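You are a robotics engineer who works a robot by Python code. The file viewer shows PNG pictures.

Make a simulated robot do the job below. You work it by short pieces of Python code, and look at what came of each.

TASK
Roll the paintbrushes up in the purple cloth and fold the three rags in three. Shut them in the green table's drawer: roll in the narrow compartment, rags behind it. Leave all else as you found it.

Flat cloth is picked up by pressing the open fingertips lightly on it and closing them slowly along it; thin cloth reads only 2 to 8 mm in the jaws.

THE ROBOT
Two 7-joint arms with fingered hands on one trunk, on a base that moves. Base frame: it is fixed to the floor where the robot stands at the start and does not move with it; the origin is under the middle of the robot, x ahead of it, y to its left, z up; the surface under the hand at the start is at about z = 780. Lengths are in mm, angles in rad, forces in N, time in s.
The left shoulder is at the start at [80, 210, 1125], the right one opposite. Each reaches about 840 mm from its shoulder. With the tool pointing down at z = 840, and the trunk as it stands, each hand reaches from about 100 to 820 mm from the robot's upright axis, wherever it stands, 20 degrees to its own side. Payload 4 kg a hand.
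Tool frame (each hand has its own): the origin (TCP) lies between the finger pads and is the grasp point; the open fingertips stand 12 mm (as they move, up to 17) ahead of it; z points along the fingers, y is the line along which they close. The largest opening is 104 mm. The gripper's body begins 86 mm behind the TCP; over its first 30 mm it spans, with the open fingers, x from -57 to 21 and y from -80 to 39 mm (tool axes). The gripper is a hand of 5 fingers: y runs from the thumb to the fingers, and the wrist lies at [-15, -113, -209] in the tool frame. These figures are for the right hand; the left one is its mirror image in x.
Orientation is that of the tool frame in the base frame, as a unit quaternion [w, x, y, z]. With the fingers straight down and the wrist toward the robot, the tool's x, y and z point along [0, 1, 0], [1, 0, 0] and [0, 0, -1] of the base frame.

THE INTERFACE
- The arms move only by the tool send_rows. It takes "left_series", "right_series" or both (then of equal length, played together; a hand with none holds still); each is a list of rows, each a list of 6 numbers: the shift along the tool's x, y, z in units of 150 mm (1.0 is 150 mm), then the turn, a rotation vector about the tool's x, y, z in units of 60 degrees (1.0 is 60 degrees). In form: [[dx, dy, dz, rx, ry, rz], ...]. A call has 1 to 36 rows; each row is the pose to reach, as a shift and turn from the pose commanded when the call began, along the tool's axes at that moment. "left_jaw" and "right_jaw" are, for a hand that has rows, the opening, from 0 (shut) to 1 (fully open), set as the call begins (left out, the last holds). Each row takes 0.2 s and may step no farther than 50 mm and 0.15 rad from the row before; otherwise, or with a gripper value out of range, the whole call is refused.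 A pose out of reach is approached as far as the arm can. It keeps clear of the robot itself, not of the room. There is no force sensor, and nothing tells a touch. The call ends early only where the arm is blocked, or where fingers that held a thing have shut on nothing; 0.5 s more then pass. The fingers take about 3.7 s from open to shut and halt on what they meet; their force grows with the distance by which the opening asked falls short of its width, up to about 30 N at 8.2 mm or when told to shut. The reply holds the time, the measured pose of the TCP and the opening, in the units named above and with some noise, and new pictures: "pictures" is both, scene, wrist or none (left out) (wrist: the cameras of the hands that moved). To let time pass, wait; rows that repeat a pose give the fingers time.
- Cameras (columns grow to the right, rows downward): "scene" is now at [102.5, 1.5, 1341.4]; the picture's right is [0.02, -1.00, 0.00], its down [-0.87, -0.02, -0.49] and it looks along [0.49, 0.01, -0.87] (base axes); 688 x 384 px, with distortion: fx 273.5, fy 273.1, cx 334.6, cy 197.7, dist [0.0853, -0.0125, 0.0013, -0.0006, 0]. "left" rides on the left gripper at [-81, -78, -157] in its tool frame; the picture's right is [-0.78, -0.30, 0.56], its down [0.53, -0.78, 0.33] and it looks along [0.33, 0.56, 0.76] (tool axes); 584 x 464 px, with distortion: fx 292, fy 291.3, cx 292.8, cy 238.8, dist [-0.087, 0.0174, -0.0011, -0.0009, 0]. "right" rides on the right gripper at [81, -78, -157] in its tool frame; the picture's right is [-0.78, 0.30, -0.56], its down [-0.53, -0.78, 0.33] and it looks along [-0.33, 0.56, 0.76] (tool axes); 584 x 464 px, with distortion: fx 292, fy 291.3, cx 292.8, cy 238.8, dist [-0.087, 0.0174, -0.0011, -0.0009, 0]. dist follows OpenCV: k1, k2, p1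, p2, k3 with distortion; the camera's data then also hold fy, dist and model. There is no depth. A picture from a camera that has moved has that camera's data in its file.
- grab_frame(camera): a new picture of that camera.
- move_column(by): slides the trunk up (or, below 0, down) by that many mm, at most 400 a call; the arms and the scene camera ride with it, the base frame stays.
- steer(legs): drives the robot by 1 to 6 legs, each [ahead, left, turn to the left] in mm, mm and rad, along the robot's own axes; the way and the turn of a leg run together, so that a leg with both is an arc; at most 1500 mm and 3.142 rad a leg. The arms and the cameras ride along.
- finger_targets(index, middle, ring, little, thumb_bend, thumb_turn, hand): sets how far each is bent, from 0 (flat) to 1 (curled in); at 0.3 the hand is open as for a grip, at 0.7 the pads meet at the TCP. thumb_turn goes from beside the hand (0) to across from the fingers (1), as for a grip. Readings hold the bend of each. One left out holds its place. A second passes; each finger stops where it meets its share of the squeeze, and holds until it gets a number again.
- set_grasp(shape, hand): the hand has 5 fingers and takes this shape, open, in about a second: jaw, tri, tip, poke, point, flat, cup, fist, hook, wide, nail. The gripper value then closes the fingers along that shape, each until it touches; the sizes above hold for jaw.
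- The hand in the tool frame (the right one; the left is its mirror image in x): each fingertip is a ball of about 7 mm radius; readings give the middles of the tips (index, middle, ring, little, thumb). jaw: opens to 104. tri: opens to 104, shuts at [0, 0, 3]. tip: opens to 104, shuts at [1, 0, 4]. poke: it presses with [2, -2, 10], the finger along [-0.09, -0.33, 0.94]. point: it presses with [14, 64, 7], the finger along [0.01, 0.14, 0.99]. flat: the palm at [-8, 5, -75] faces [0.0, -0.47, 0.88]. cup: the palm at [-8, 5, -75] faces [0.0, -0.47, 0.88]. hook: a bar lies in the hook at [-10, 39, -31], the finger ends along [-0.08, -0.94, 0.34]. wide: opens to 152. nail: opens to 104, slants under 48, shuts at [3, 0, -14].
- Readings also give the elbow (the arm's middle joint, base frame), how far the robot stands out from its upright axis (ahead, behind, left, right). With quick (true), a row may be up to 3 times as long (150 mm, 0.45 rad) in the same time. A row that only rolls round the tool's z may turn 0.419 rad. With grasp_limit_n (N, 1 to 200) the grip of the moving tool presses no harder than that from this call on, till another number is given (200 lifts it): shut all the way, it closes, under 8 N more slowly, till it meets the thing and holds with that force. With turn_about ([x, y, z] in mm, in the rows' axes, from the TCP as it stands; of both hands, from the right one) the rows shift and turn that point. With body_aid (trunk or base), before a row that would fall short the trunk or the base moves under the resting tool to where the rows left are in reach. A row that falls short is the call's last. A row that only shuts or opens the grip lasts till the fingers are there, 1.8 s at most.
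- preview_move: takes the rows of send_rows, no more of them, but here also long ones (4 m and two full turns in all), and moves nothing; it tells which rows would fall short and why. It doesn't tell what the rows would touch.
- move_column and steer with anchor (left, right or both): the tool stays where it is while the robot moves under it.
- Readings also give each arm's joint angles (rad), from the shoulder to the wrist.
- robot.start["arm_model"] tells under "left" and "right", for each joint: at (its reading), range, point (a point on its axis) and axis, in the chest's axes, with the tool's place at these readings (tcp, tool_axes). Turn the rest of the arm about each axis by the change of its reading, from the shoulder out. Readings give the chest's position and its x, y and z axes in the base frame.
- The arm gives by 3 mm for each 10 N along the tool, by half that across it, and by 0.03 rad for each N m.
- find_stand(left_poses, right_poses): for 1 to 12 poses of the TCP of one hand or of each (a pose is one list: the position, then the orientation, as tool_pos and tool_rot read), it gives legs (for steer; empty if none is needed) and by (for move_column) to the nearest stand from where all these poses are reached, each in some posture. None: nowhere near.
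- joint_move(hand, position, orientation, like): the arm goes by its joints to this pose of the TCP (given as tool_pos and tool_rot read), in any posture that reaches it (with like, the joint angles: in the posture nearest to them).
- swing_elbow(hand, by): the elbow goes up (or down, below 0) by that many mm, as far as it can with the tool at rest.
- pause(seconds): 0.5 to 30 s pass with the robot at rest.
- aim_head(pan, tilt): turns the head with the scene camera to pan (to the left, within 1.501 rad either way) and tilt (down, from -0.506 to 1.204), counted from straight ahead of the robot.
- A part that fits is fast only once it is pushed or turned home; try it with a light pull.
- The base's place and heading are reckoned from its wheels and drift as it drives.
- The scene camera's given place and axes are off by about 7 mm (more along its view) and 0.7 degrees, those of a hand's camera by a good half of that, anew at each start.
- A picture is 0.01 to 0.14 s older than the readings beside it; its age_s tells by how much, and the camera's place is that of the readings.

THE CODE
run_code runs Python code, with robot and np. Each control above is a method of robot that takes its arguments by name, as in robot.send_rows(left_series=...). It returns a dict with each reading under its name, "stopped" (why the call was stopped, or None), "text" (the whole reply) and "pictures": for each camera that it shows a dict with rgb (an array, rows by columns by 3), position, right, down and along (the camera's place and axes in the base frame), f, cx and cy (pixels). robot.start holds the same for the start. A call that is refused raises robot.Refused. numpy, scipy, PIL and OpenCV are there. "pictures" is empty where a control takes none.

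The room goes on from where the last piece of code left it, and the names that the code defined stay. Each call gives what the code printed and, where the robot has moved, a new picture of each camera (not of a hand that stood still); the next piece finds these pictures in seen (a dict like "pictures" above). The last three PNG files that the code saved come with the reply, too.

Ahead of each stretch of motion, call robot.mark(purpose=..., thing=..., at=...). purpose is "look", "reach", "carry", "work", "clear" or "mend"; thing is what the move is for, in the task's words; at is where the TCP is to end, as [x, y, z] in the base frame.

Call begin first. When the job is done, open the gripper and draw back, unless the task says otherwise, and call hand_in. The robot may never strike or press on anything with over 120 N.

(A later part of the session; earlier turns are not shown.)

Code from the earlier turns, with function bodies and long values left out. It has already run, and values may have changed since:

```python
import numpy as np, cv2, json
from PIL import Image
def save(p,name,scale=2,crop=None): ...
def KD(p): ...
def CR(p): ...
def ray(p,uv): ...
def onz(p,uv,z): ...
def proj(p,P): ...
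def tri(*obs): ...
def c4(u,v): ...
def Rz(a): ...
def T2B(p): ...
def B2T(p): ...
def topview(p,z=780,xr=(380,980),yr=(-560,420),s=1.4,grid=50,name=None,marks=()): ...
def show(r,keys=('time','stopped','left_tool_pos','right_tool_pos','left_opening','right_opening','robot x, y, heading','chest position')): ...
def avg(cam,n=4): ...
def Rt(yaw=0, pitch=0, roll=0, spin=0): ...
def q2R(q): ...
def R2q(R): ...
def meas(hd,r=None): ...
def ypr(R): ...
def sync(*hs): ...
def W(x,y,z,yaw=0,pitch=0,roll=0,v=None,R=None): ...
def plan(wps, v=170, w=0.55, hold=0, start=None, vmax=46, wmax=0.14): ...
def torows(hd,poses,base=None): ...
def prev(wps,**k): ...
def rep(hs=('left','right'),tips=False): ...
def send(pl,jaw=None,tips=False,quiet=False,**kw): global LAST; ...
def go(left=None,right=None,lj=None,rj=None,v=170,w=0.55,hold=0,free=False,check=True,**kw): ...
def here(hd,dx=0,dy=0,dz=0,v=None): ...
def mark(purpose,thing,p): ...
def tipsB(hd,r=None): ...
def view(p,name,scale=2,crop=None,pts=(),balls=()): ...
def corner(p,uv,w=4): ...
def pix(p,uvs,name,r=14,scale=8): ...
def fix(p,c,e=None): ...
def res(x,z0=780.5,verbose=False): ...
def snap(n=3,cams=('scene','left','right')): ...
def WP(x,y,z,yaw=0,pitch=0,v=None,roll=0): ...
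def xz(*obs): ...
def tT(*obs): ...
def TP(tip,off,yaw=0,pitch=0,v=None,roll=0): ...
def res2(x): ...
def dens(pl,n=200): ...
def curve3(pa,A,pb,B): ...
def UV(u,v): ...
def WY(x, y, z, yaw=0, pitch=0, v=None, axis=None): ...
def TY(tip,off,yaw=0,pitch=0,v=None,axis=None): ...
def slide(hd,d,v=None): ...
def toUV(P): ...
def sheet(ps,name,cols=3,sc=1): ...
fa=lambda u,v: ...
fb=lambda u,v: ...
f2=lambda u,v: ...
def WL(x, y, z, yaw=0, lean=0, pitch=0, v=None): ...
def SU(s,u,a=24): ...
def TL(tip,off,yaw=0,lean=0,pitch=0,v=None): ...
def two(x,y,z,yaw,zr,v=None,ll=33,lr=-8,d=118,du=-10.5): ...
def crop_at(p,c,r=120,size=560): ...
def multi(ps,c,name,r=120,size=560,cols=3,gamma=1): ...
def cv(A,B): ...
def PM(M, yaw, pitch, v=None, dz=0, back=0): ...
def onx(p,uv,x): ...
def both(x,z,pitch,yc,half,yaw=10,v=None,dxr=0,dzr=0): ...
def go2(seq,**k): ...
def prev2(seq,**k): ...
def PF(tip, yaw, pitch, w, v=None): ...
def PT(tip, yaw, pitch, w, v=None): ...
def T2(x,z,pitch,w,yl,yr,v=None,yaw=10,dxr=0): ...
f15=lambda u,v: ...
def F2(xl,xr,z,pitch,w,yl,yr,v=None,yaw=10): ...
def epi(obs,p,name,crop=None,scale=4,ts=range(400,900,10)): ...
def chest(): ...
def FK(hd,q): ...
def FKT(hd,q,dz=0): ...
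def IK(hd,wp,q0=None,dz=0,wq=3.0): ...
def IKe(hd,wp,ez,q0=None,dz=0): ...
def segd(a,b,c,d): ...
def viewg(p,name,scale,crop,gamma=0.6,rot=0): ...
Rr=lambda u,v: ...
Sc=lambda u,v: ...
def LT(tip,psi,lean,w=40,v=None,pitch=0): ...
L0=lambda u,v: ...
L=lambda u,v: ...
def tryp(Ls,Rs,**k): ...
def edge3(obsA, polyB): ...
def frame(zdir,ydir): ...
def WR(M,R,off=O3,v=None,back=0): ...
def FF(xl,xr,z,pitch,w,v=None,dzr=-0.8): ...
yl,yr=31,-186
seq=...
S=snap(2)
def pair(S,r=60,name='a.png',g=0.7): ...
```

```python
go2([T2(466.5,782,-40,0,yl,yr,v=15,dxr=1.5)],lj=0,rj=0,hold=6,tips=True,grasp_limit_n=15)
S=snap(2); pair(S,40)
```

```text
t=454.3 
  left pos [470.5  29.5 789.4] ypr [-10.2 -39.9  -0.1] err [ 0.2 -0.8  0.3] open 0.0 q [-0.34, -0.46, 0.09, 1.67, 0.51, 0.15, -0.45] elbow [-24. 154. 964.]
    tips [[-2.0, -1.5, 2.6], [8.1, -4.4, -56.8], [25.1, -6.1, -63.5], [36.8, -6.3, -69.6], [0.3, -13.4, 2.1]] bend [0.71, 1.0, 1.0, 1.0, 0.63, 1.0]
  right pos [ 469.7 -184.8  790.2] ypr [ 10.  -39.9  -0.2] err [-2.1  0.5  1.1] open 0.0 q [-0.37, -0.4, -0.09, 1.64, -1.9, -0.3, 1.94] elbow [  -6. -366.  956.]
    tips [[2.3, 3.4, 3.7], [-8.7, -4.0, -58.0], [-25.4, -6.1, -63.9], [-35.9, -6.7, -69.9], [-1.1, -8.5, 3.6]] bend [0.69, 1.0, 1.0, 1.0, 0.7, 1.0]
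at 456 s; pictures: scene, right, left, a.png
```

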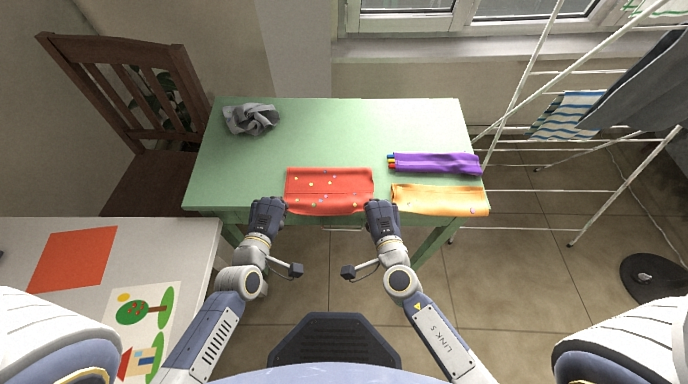

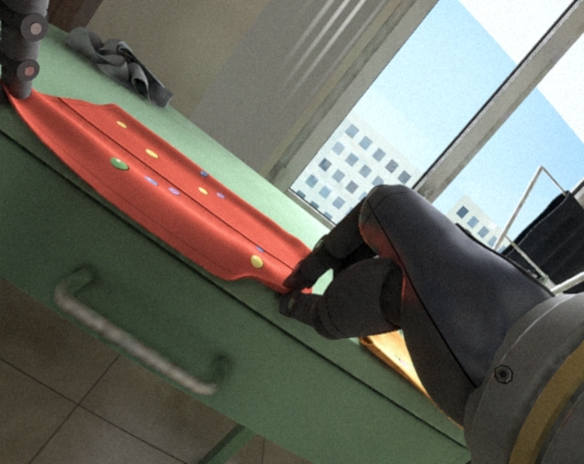

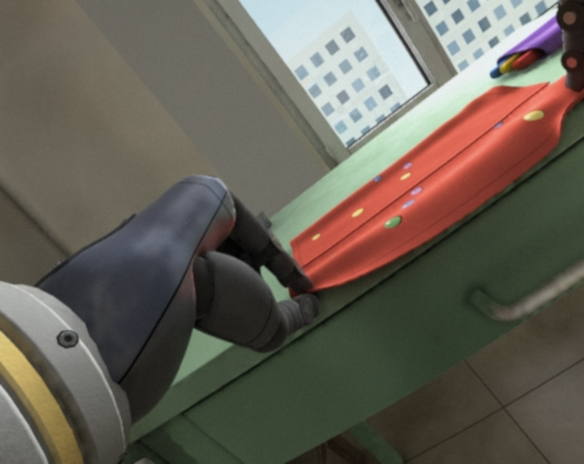

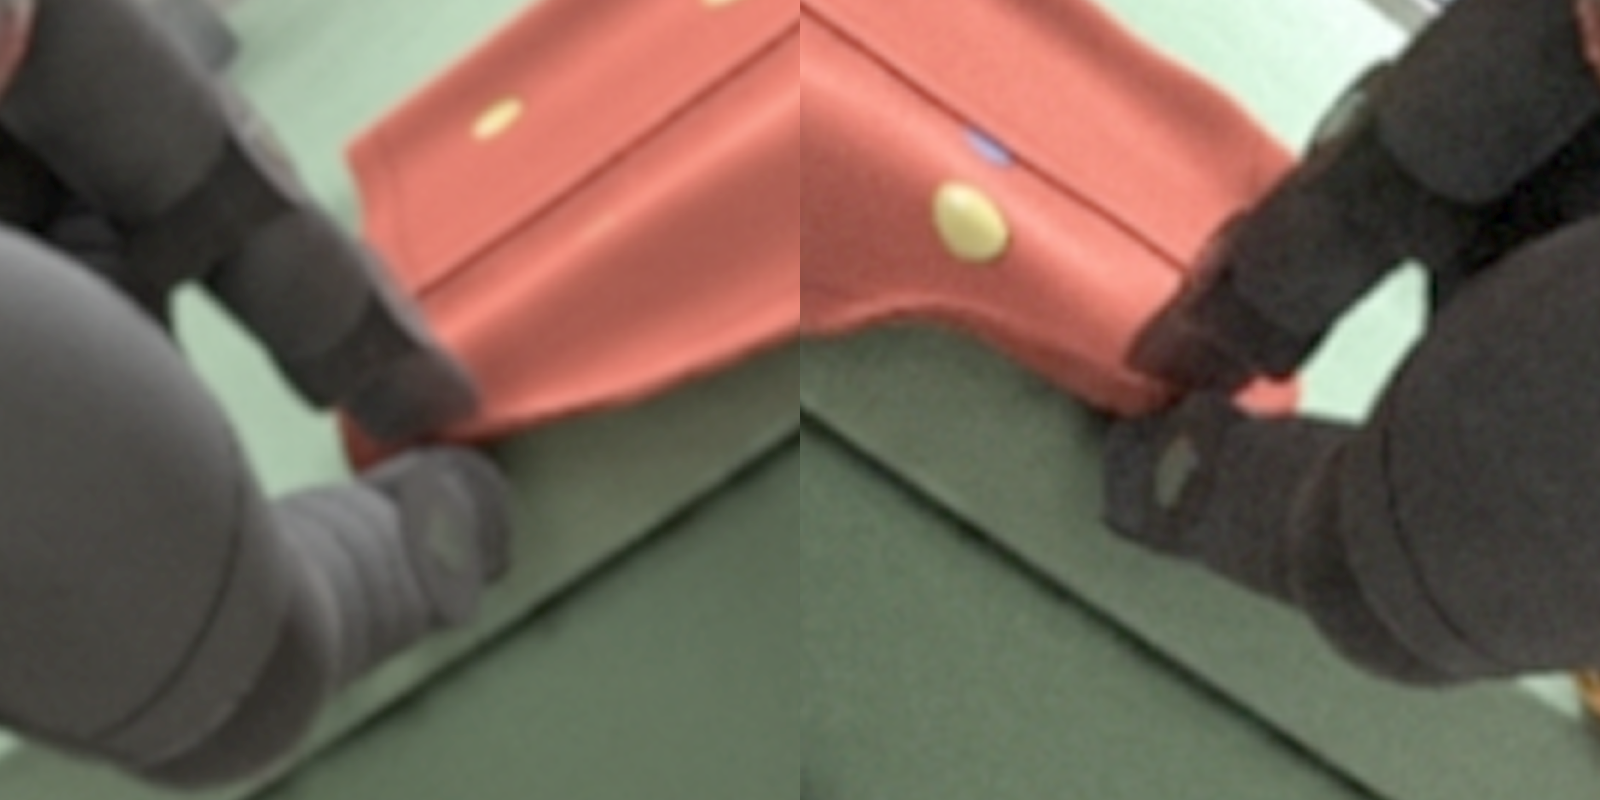

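```python
yc=-78; hf=108
mark('work','red rag',(455,30,985))
go2([both(476,815,-40,yc,107.5,v=50),both(490,880,-42,yc,hf,v=110)],tips=True)
S=snap(1); pair(S,90)
```

```text
t=457.8 
  left pos [487.6  29.4 882.7] ypr [-10.  -42.    0.1] err [-0.1 -1.   0.1] open 0.0 q [-0.06, -0.45, -0.05, 1.96, 0.46, -0.14, -0.5] elbow [-31. 115. 964.]
    tips [[-2.0, -1.5, 2.6], [8.4, -2.0, -59.2], [25.3, -4.8, -66.1], [37.2, -4.4, -71.0], [0.3, -13.4, 2.1]] bend [0.71, 1.0, 1.0, 1.0, 0.63, 1.0]
  right pos [ 485.2 -186.   883.8] ypr [  9.8 -42.   -0.1] err [-2.5  0.4  1.2] open 0.0 q [-0.24, -0.4, -0.16, 1.93, -1.03, -0.27, 0.99] elbow [ -12. -352.  957.]
    tips [[2.5, 3.3, 3.8], [-9.1, -1.9, -58.9], [-25.0, -3.9, -65.1], [-36.9, -5.9, -70.3], [-2.1, -7.9, 4.3]] bend [0.69, 1.0, 1.0, 1.0, 0.7, 1.0]
at 458 s; pictures: scene, right, left, a.png
```

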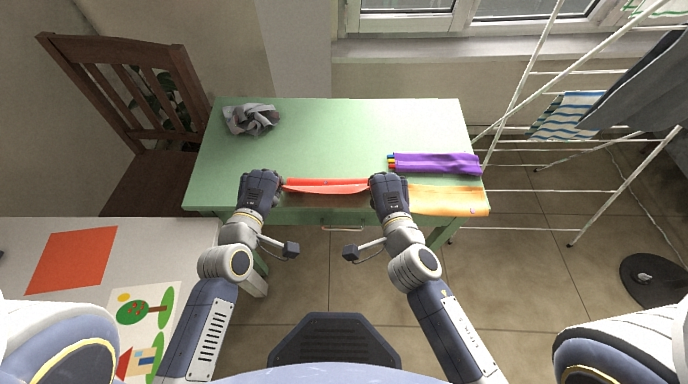

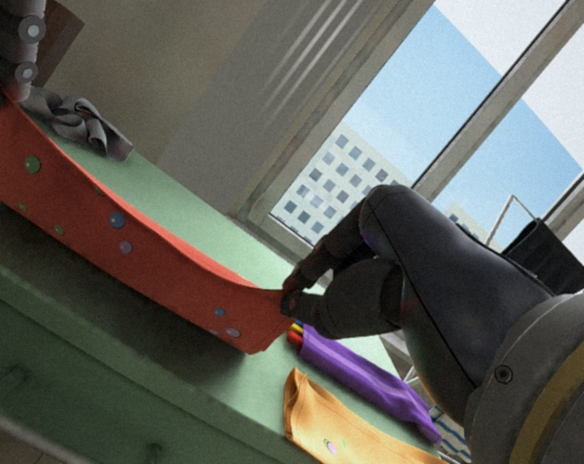

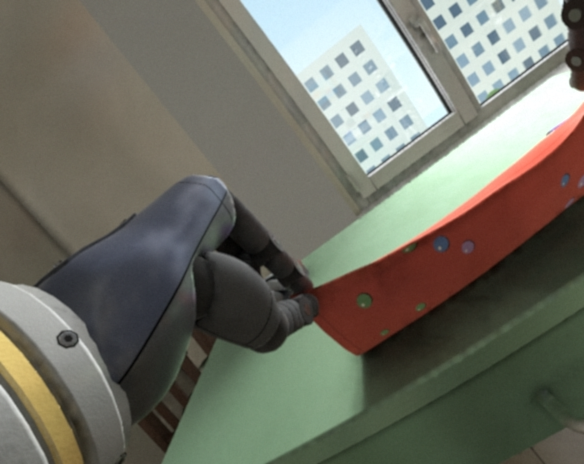

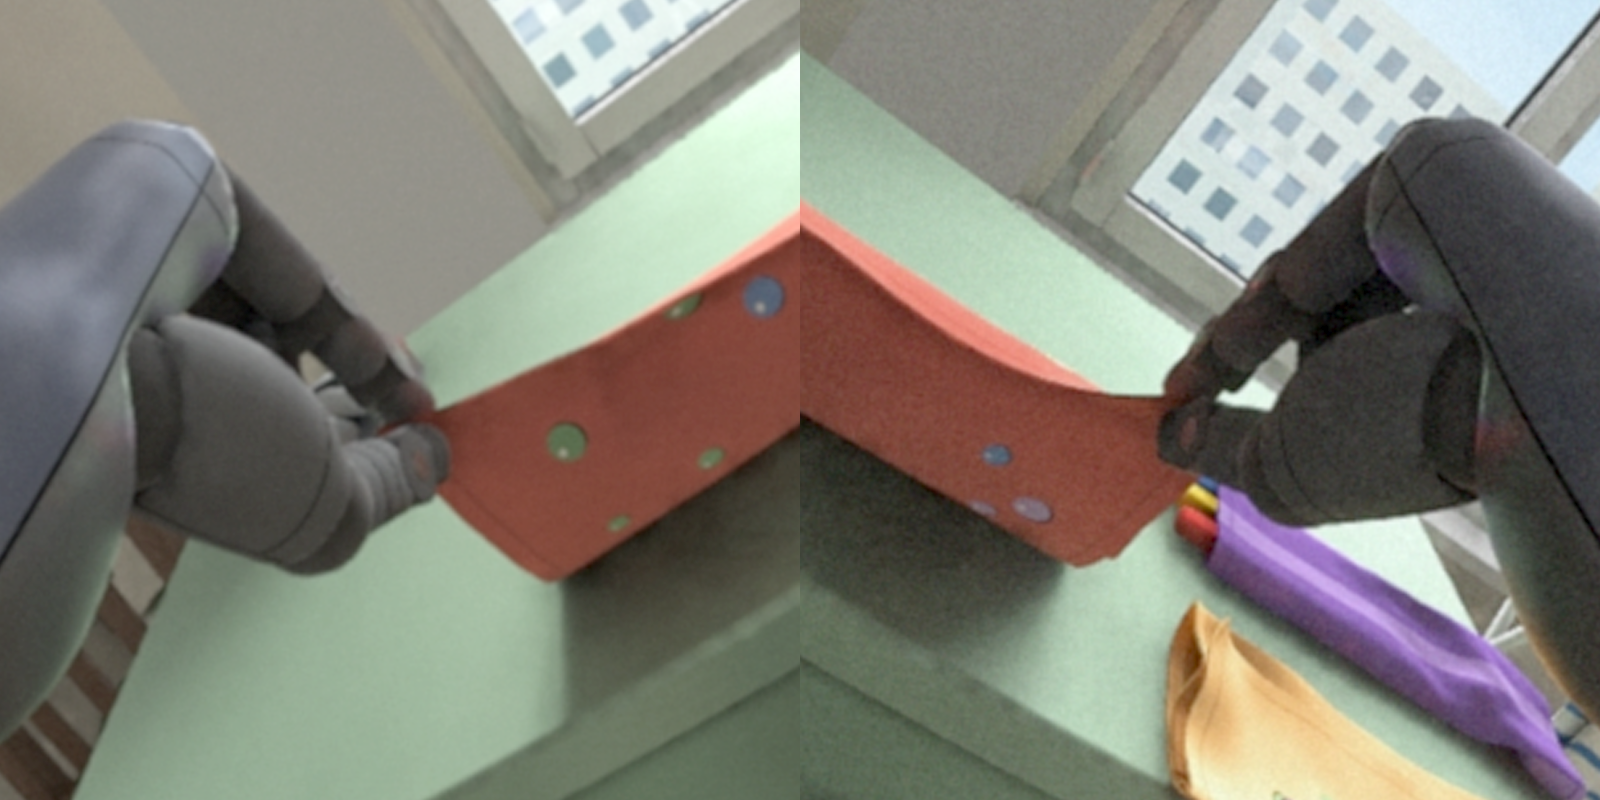

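```python
seq=[both(485,980,-46,yc,hf,v=130),both(468,1032,-50,yc,hf,v=90),both(452,1022,-52,yc,hf,v=35),both(450,1000,-52,yc,hf,v=50),both(456,982,-52,yc,hf,v=50)]
prev2(seq)
go2(seq,tips=True)
S=snap(1)
fh=multi([S['scene'],S['right'],S['left']],(470,-78,850),'a.png',r=200,size=600,cols=3)
```

```text
['every row is in reach', 'left fingertips at the last pose, as now bent (base frame): [[426.0, 159.0, 981.0], [376.0, 163.0, 1019.0], [367.0, 179.0, 1021.0], [361.0, 191.0, 1024.0], [417.0, 160.0, 972.0]]']
t=461.1 
  left pos [453.4  29.3 984.3] ypr [-10.1 -51.9  -0.1] err [ 0.1 -1.2  0.1] open 0.0 q [-0.12, -0.62, -0.03, 2.23, 0.49, -0.06, -0.51] elbow [-72. 129. 993.]
    tips [[-2.0, -1.5, 2.6], [8.4, -2.0, -59.2], [25.3, -4.8, -66.1], [37.2, -4.4, -71.0], [0.3, -13.4, 2.1]] bend [0.71, 1.0, 1.0, 1.0, 0.63, 1.0]
  right pos [ 450.5 -185.   985.1] ypr [ 10.1 -52.   -0.5] err [-2.8  1.5  0.9] open 0.0 q [-0.22, -0.56, -0.25, 2.2, -1.34, -0.27, 1.19] elbow [ -51. -359.  980.]
    tips [[2.5, 3.3, 3.8], [-9.1, -1.9, -58.9], [-25.0, -3.9, -65.1], [-36.9, -5.9, -70.3], [-1.7, -9.1, 3.7]] bend [0.69, 1.0, 1.0, 1.0, 0.7, 1.0]
at 463 s; pictures: scene, right, left, a.png
```

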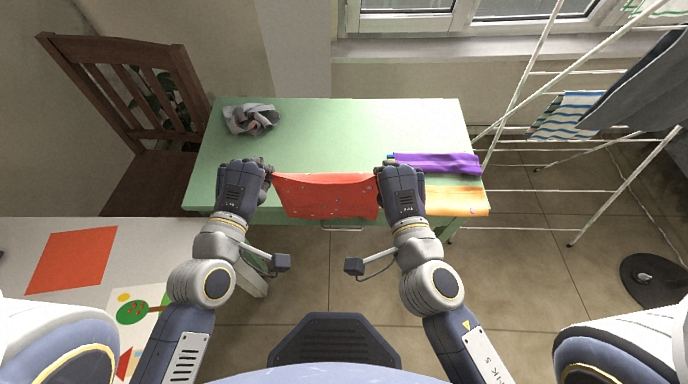

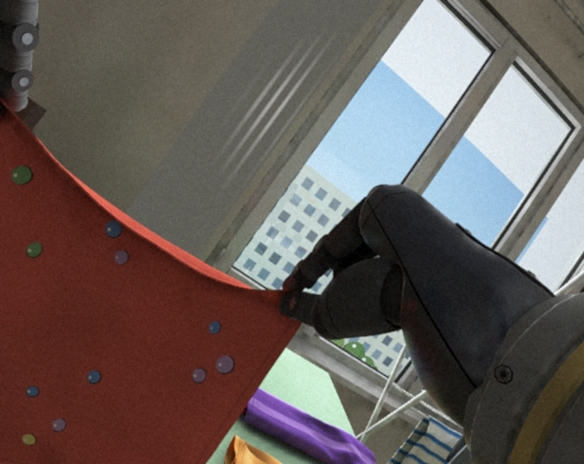

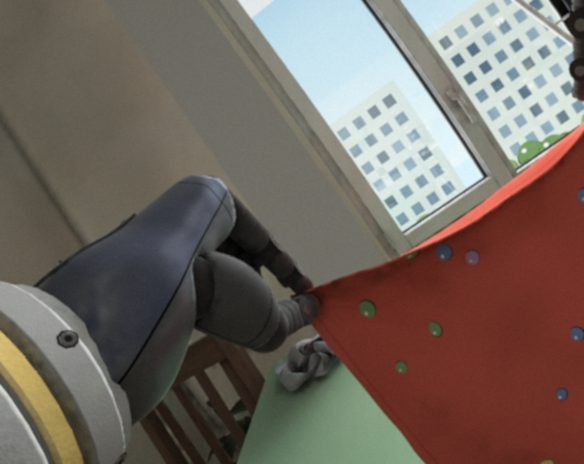

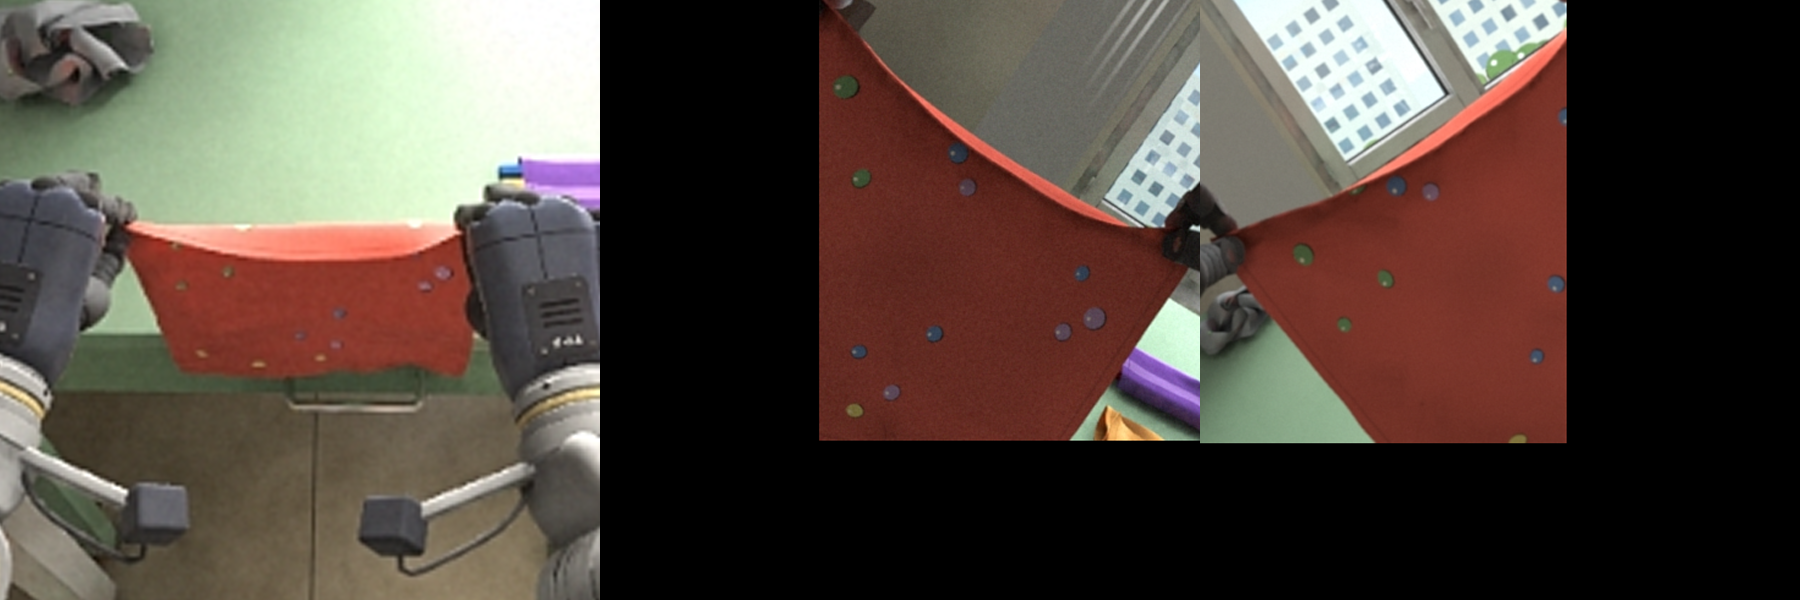

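```python
seq=[both(488,966,-48,yc,hf,v=90),both(530,930,-38,yc,hf,v=120),both(578,884,-27,yc,hf,v=120),both(616,849,-17,yc,hf,v=100),both(637,831,-15,yc,hf,v=70),both(655,817,-18,yc,hf,v=50,dxr=1)]
mark('work','red rag',seq[-1][0]['p'])
go2(seq,tips=True)
S=snap(3,('scene',))
topview(S['scene'],780,(400,760),(-330,130),3,50,'a.png');
```

```text
t=466.5 
  left pos [654.   29.3 820.5] ypr [-10.1 -18.1   0.2] err [ 0.1 -0.9  0.2] open 0.0 q [0.22, 0.32, -0.4, 1.38, 0.12, -0.71, 0.0] elbow [193. 129. 934.]
    tips [[-2.5, -1.8, 2.1], [8.4, -2.0, -59.2], [25.3, -4.8, -66.1], [37.2, -4.4, -71.0], [-0.6, -15.3, 2.6]] bend [0.72, 1.0, 1.0, 1.0, 0.63, 1.0]
  right pos [ 652.8 -185.6  821.7] ypr [  9.9 -18.1   0. ] err [-2.2  0.6  1.4] open 0.0 q [-0.42, 0.34, 0.25, 1.35, -0.08, -0.71, -0.01] elbow [ 190. -278.  935.]
    tips [[3.0, 3.4, 4.3], [-9.1, -1.9, -58.9], [-25.0, -3.9, -65.1], [-36.9, -5.9, -70.3], [-2.1, -7.8, 3.9]] bend [0.7, 1.0, 1.0, 1.0, 0.7, 1.0]
at 468 s; pictures: scene, right, left, a.png
```

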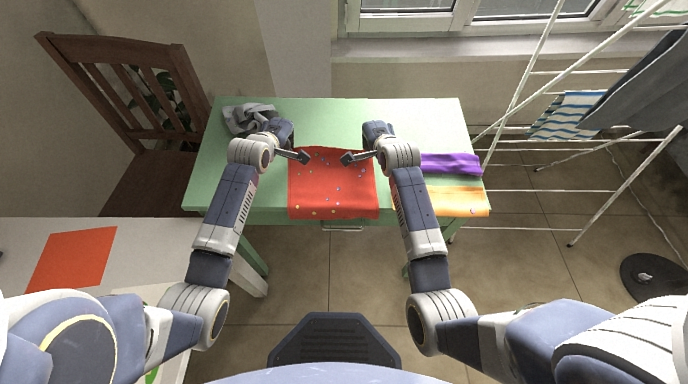

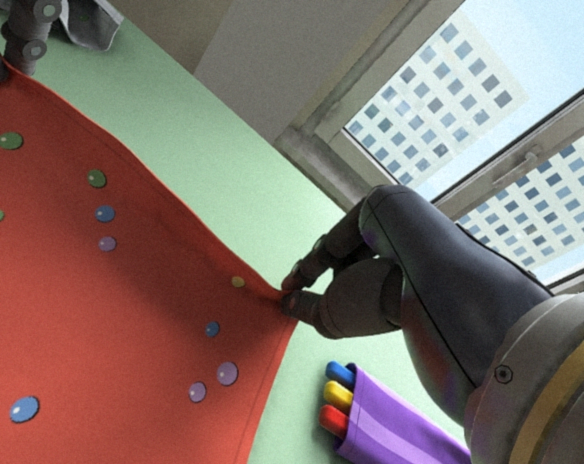

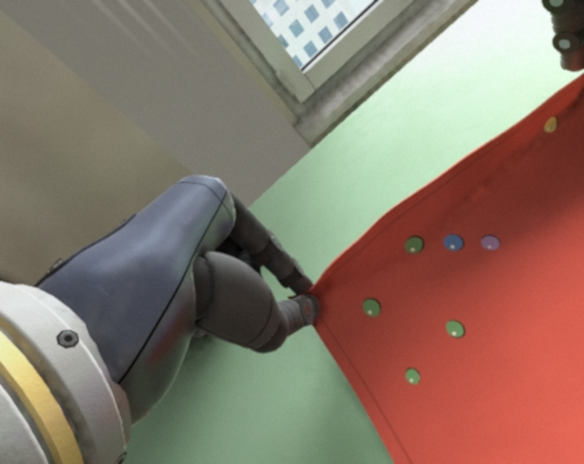

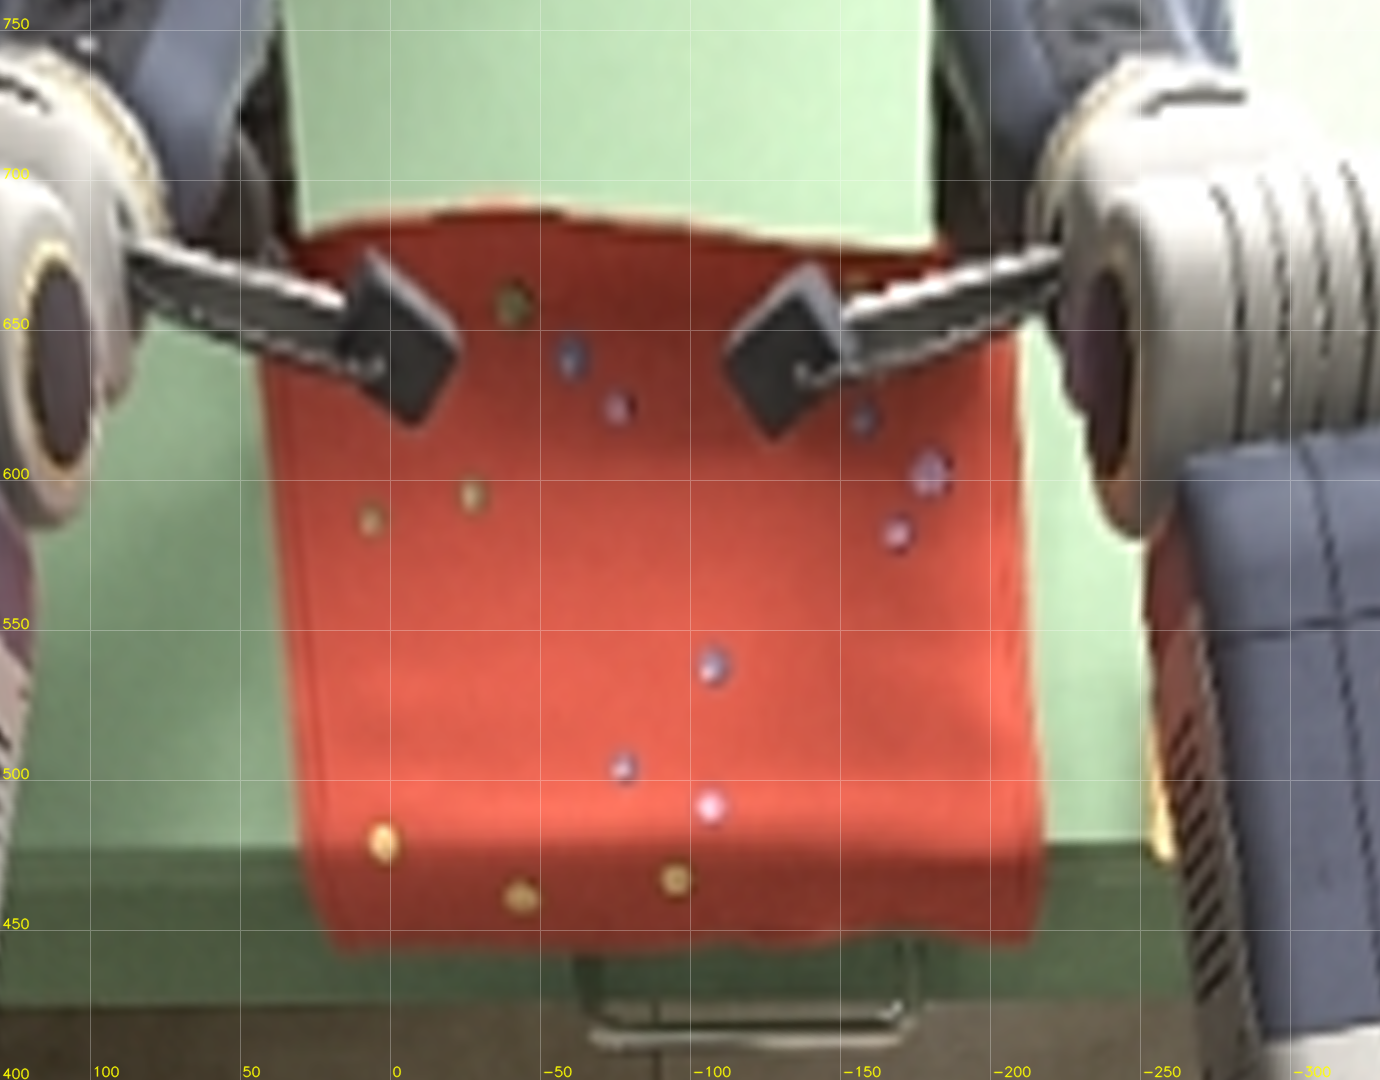

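```python
yc=-87
go2([both(677,817,-18,yc,hf,v=40,dxr=-10)],quiet=True)
S=snap(3,('scene',))
topview(S['scene'],780,(400,760),(-330,130),3,50,'a.png');
```

```text
at 469 s; pictures: scene, right, left, a.png
```

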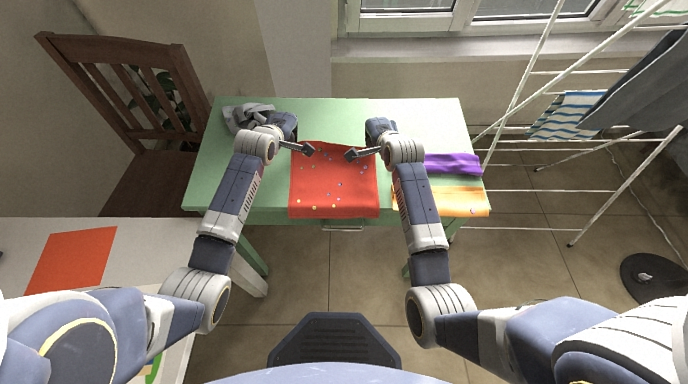

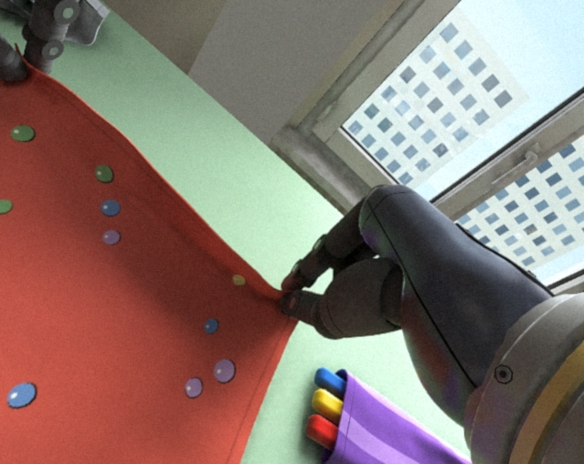

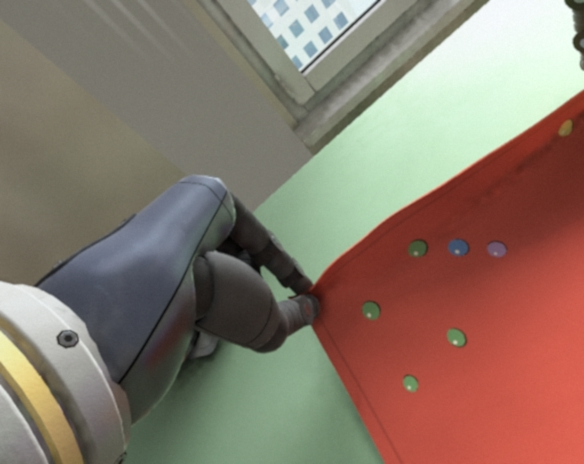

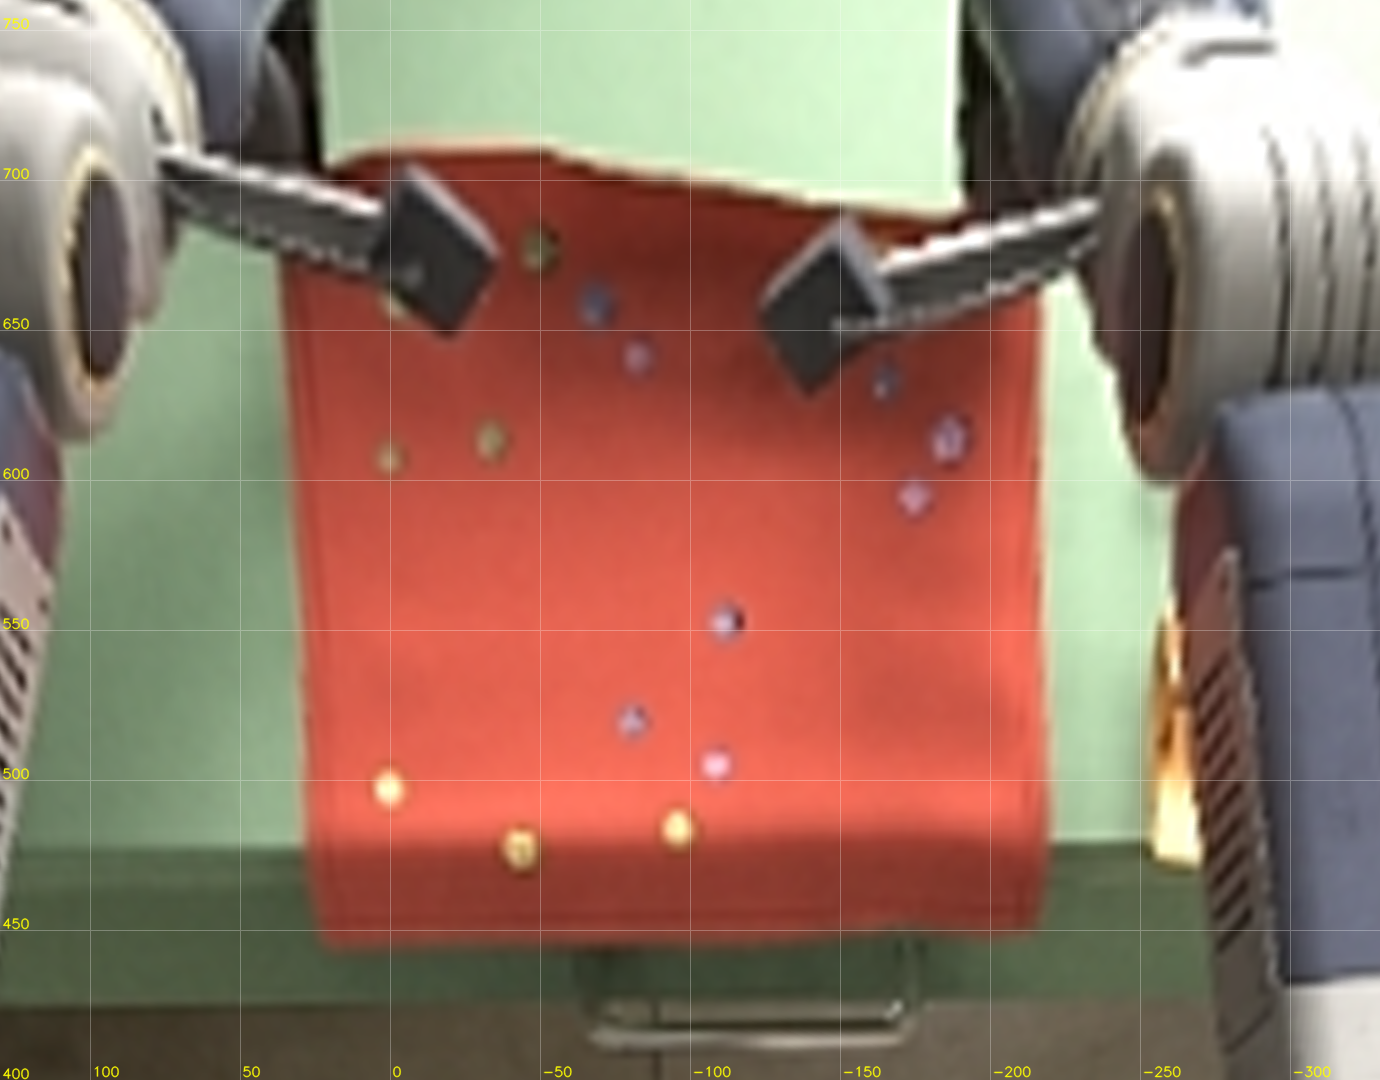

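```python
yc=-90
go2([both(686,817,-18,yc,hf,v=35,dxr=-12)],quiet=True)
yc=-92
seq=[both(665,840,-18,yc,hf,v=70,dxr=-8),both(634,848,-20,yc,hf,v=80,dxr=0),both(602,836,-23,yc,hf,v=70,dxr=7),both(581,815,-26,yc,hf,v=55,dxr=11),both(574,799,-28,yc,hf,v=40,dxr=13)]
go2(seq,tips=True)
S=snap(3)
topview(S['scene'],788,(400,700),(-300,130),3,50,'a.png')
fh=multi([S['right'],S['left']],(570,-90,790),'b.png',r=150,size=800,cols=2)
```

```text
t=473.1 
  left pos [572.7  15.4 802.5] ypr [-10.1 -28.2   0.1] err [ 0.4 -0.9  0.4] open 0.0 q [0.24, -0.06, -0.36, 1.59, 0.09, -0.39, -0.12] elbow [ 80. 103. 926.]
    tips [[-2.5, -1.8, 2.1], [8.4, -2.0, -59.2], [25.3, -4.8, -66.1], [37.2, -4.4, -71.0], [-0.6, -15.3, 2.6]] bend [0.71, 1.0, 1.0, 1.0, 0.63, 1.0]
  right pos [ 583.  -199.9  803.1] ypr [ 10.  -27.8  -0.4] err [-2.4  0.4  1. ] open 0.0 q [-0.46, -0.01, 0.22, 1.55, -0.17, -0.42, 0.18] elbow [  97. -321.  924.]
    tips [[3.0, 3.4, 4.3], [-9.1, -1.9, -58.9], [-25.0, -3.9, -65.1], [-36.9, -5.9, -70.3], [-2.1, -7.8, 3.9]] bend [0.7, 1.0, 1.0, 1.0, 0.7, 1.0]
at 473 s; pictures: scene, right, left, a.png, b.png
```

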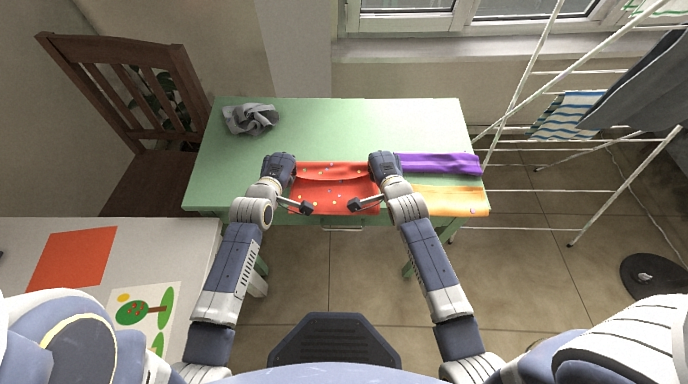

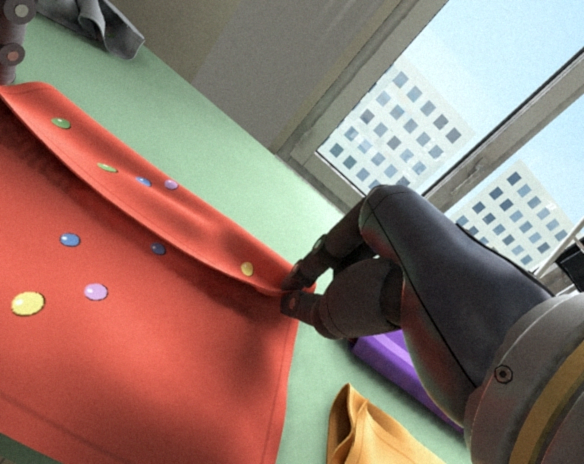

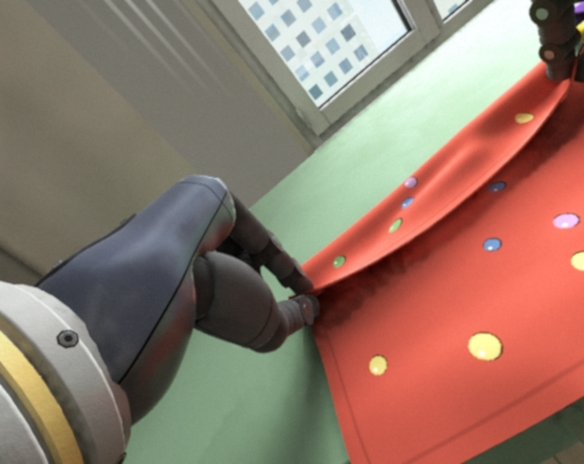

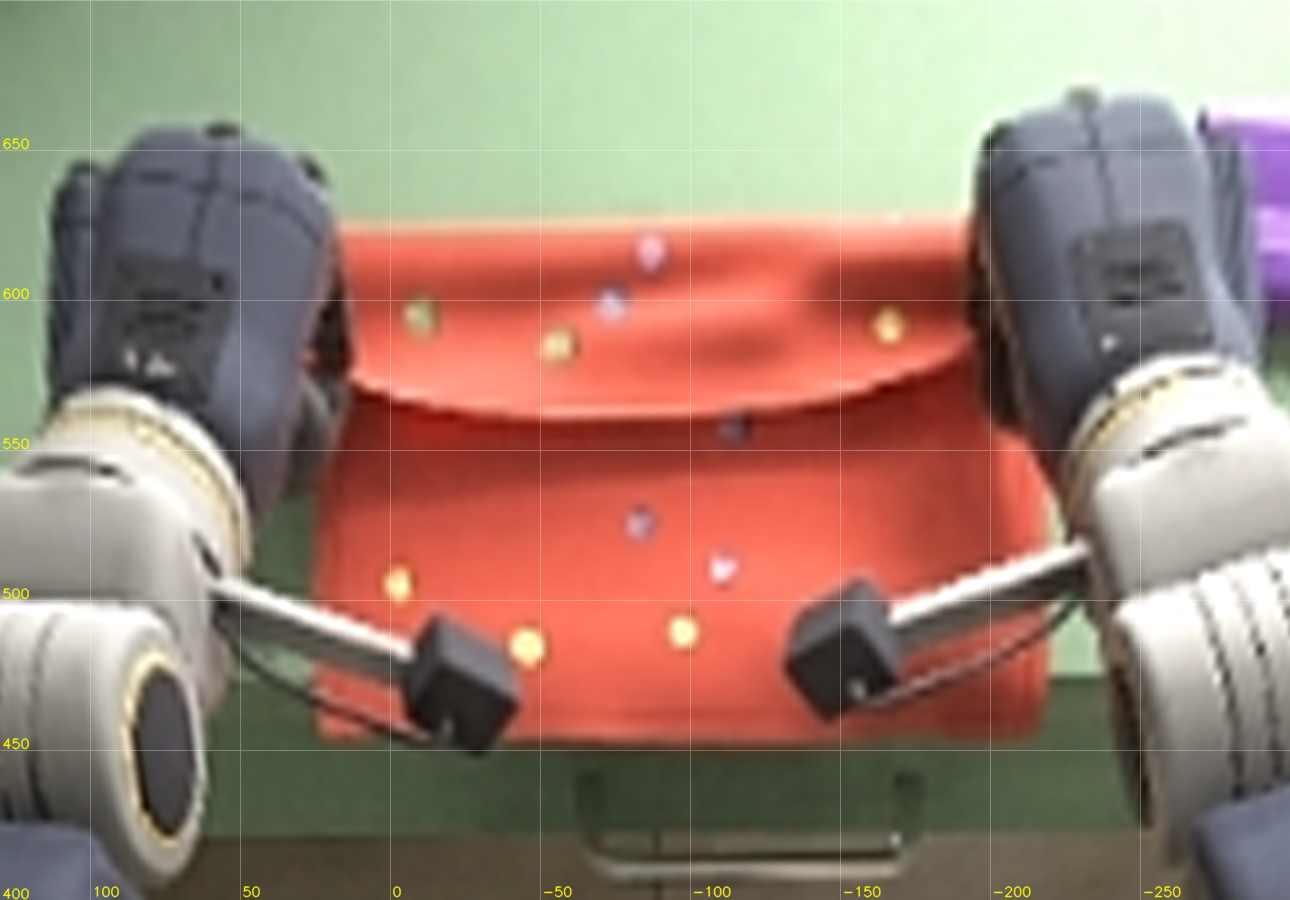

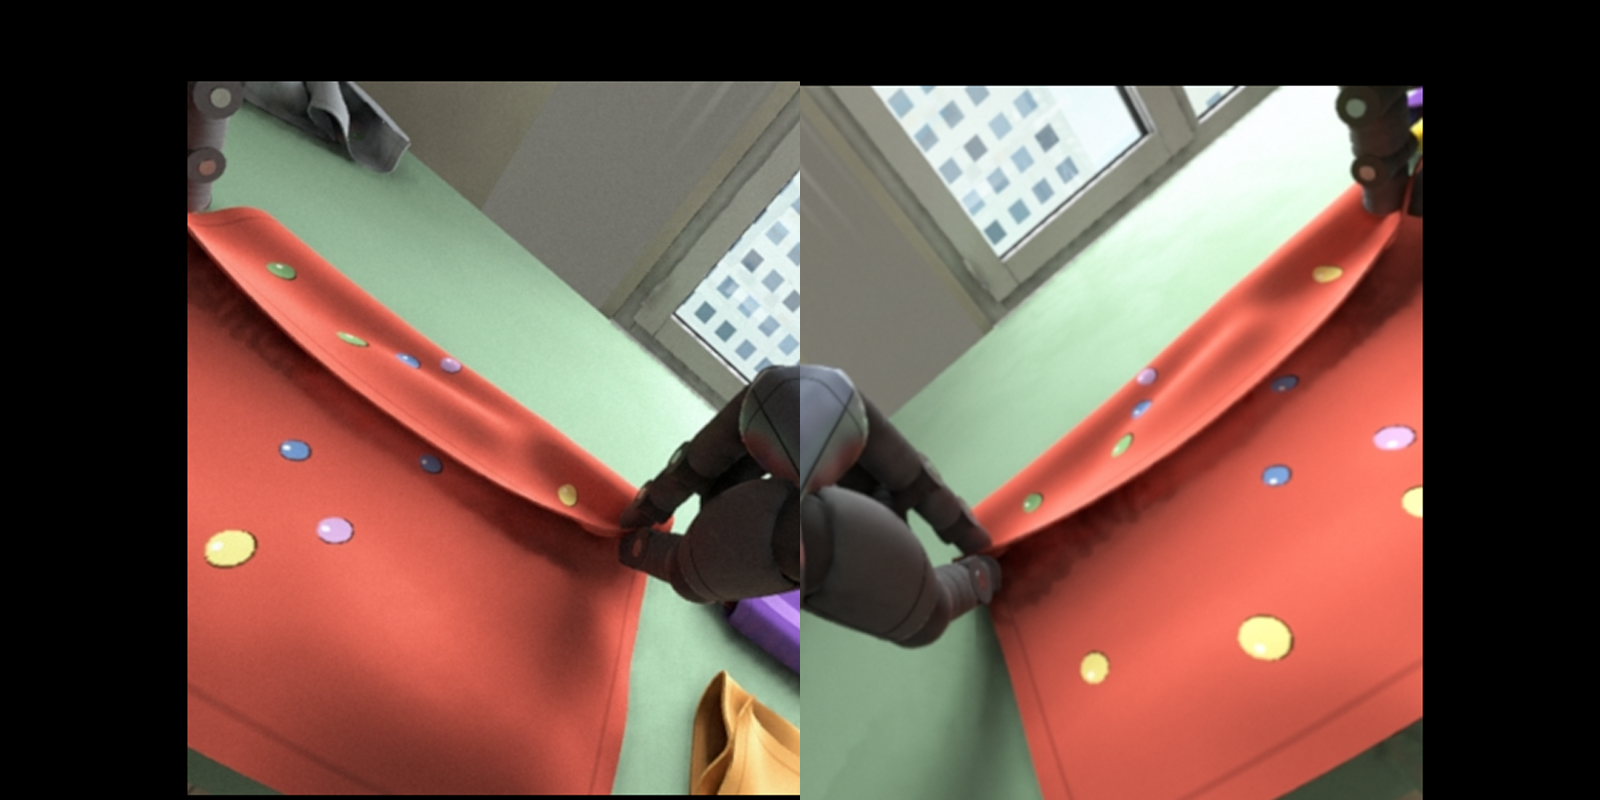

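```python
go2([both(568,798,-28,yc,hf,v=30,dxr=10)],quiet=True)
mark('clear','red rag',(465,12,806))
go(left=[here('left',-2,0,3)],right=[here('right',-2,0,3)],lj=20,rj=20,hold=1,quiet=True)
yl,yr=11,-204
seq=[both(540,809,-28,yc,hf,v=60,dxr=8),both(495,815,-24,yc,hf,v=110),T2(442,795,-18,38,yl,yr,v=110)]
go2(seq,lj=38,rj=38,tips=True)
S=snap(3)
topview(S['scene'],783,(400,700),(-300,130),3,50,'a.png')
fh=multi([S['right'],S['left']],(520,-95,790),'b.png',r=170,size=800,cols=2)
```

```text
t=476.7 
  left pos [466.3   6.6 806.2] ypr [ -9.9 -17.9   0. ] err [ 0.4 -0.2  0.2] open 37.2 q [0.26, -0.35, -0.39, 1.9, -0.04, -0.62, -0.11] elbow [ -0.  82. 949.]
    tips [[-0.8, 25.9, 3.9], [7.8, -4.3, -46.5], [25.5, -6.6, -54.7], [36.2, -8.2, -62.9], [-0.4, -27.0, 2.3]] bend [0.55, 0.93, 0.95, 0.96, 0.56, 1.0]
  right pos [ 463.3 -199.2  806.9] ypr [  9.9 -17.9  -0.2] err [-2.6  0.6  0.9] open 38.8 q [-0.54, -0.31, 0.11, 1.9, -0.32, -0.68, 0.43] elbow [  24. -370.  944.]
    tips [[0.3, 25.9, 3.4], [-9.3, -3.7, -47.1], [-25.4, -7.0, -56.4], [-35.9, -8.9, -62.0], [0.1, -27.1, 3.5]] bend [0.55, 0.93, 0.95, 0.97, 0.55, 1.0]
at 477 s; pictures: scene, right, left, a.png, b.png
```

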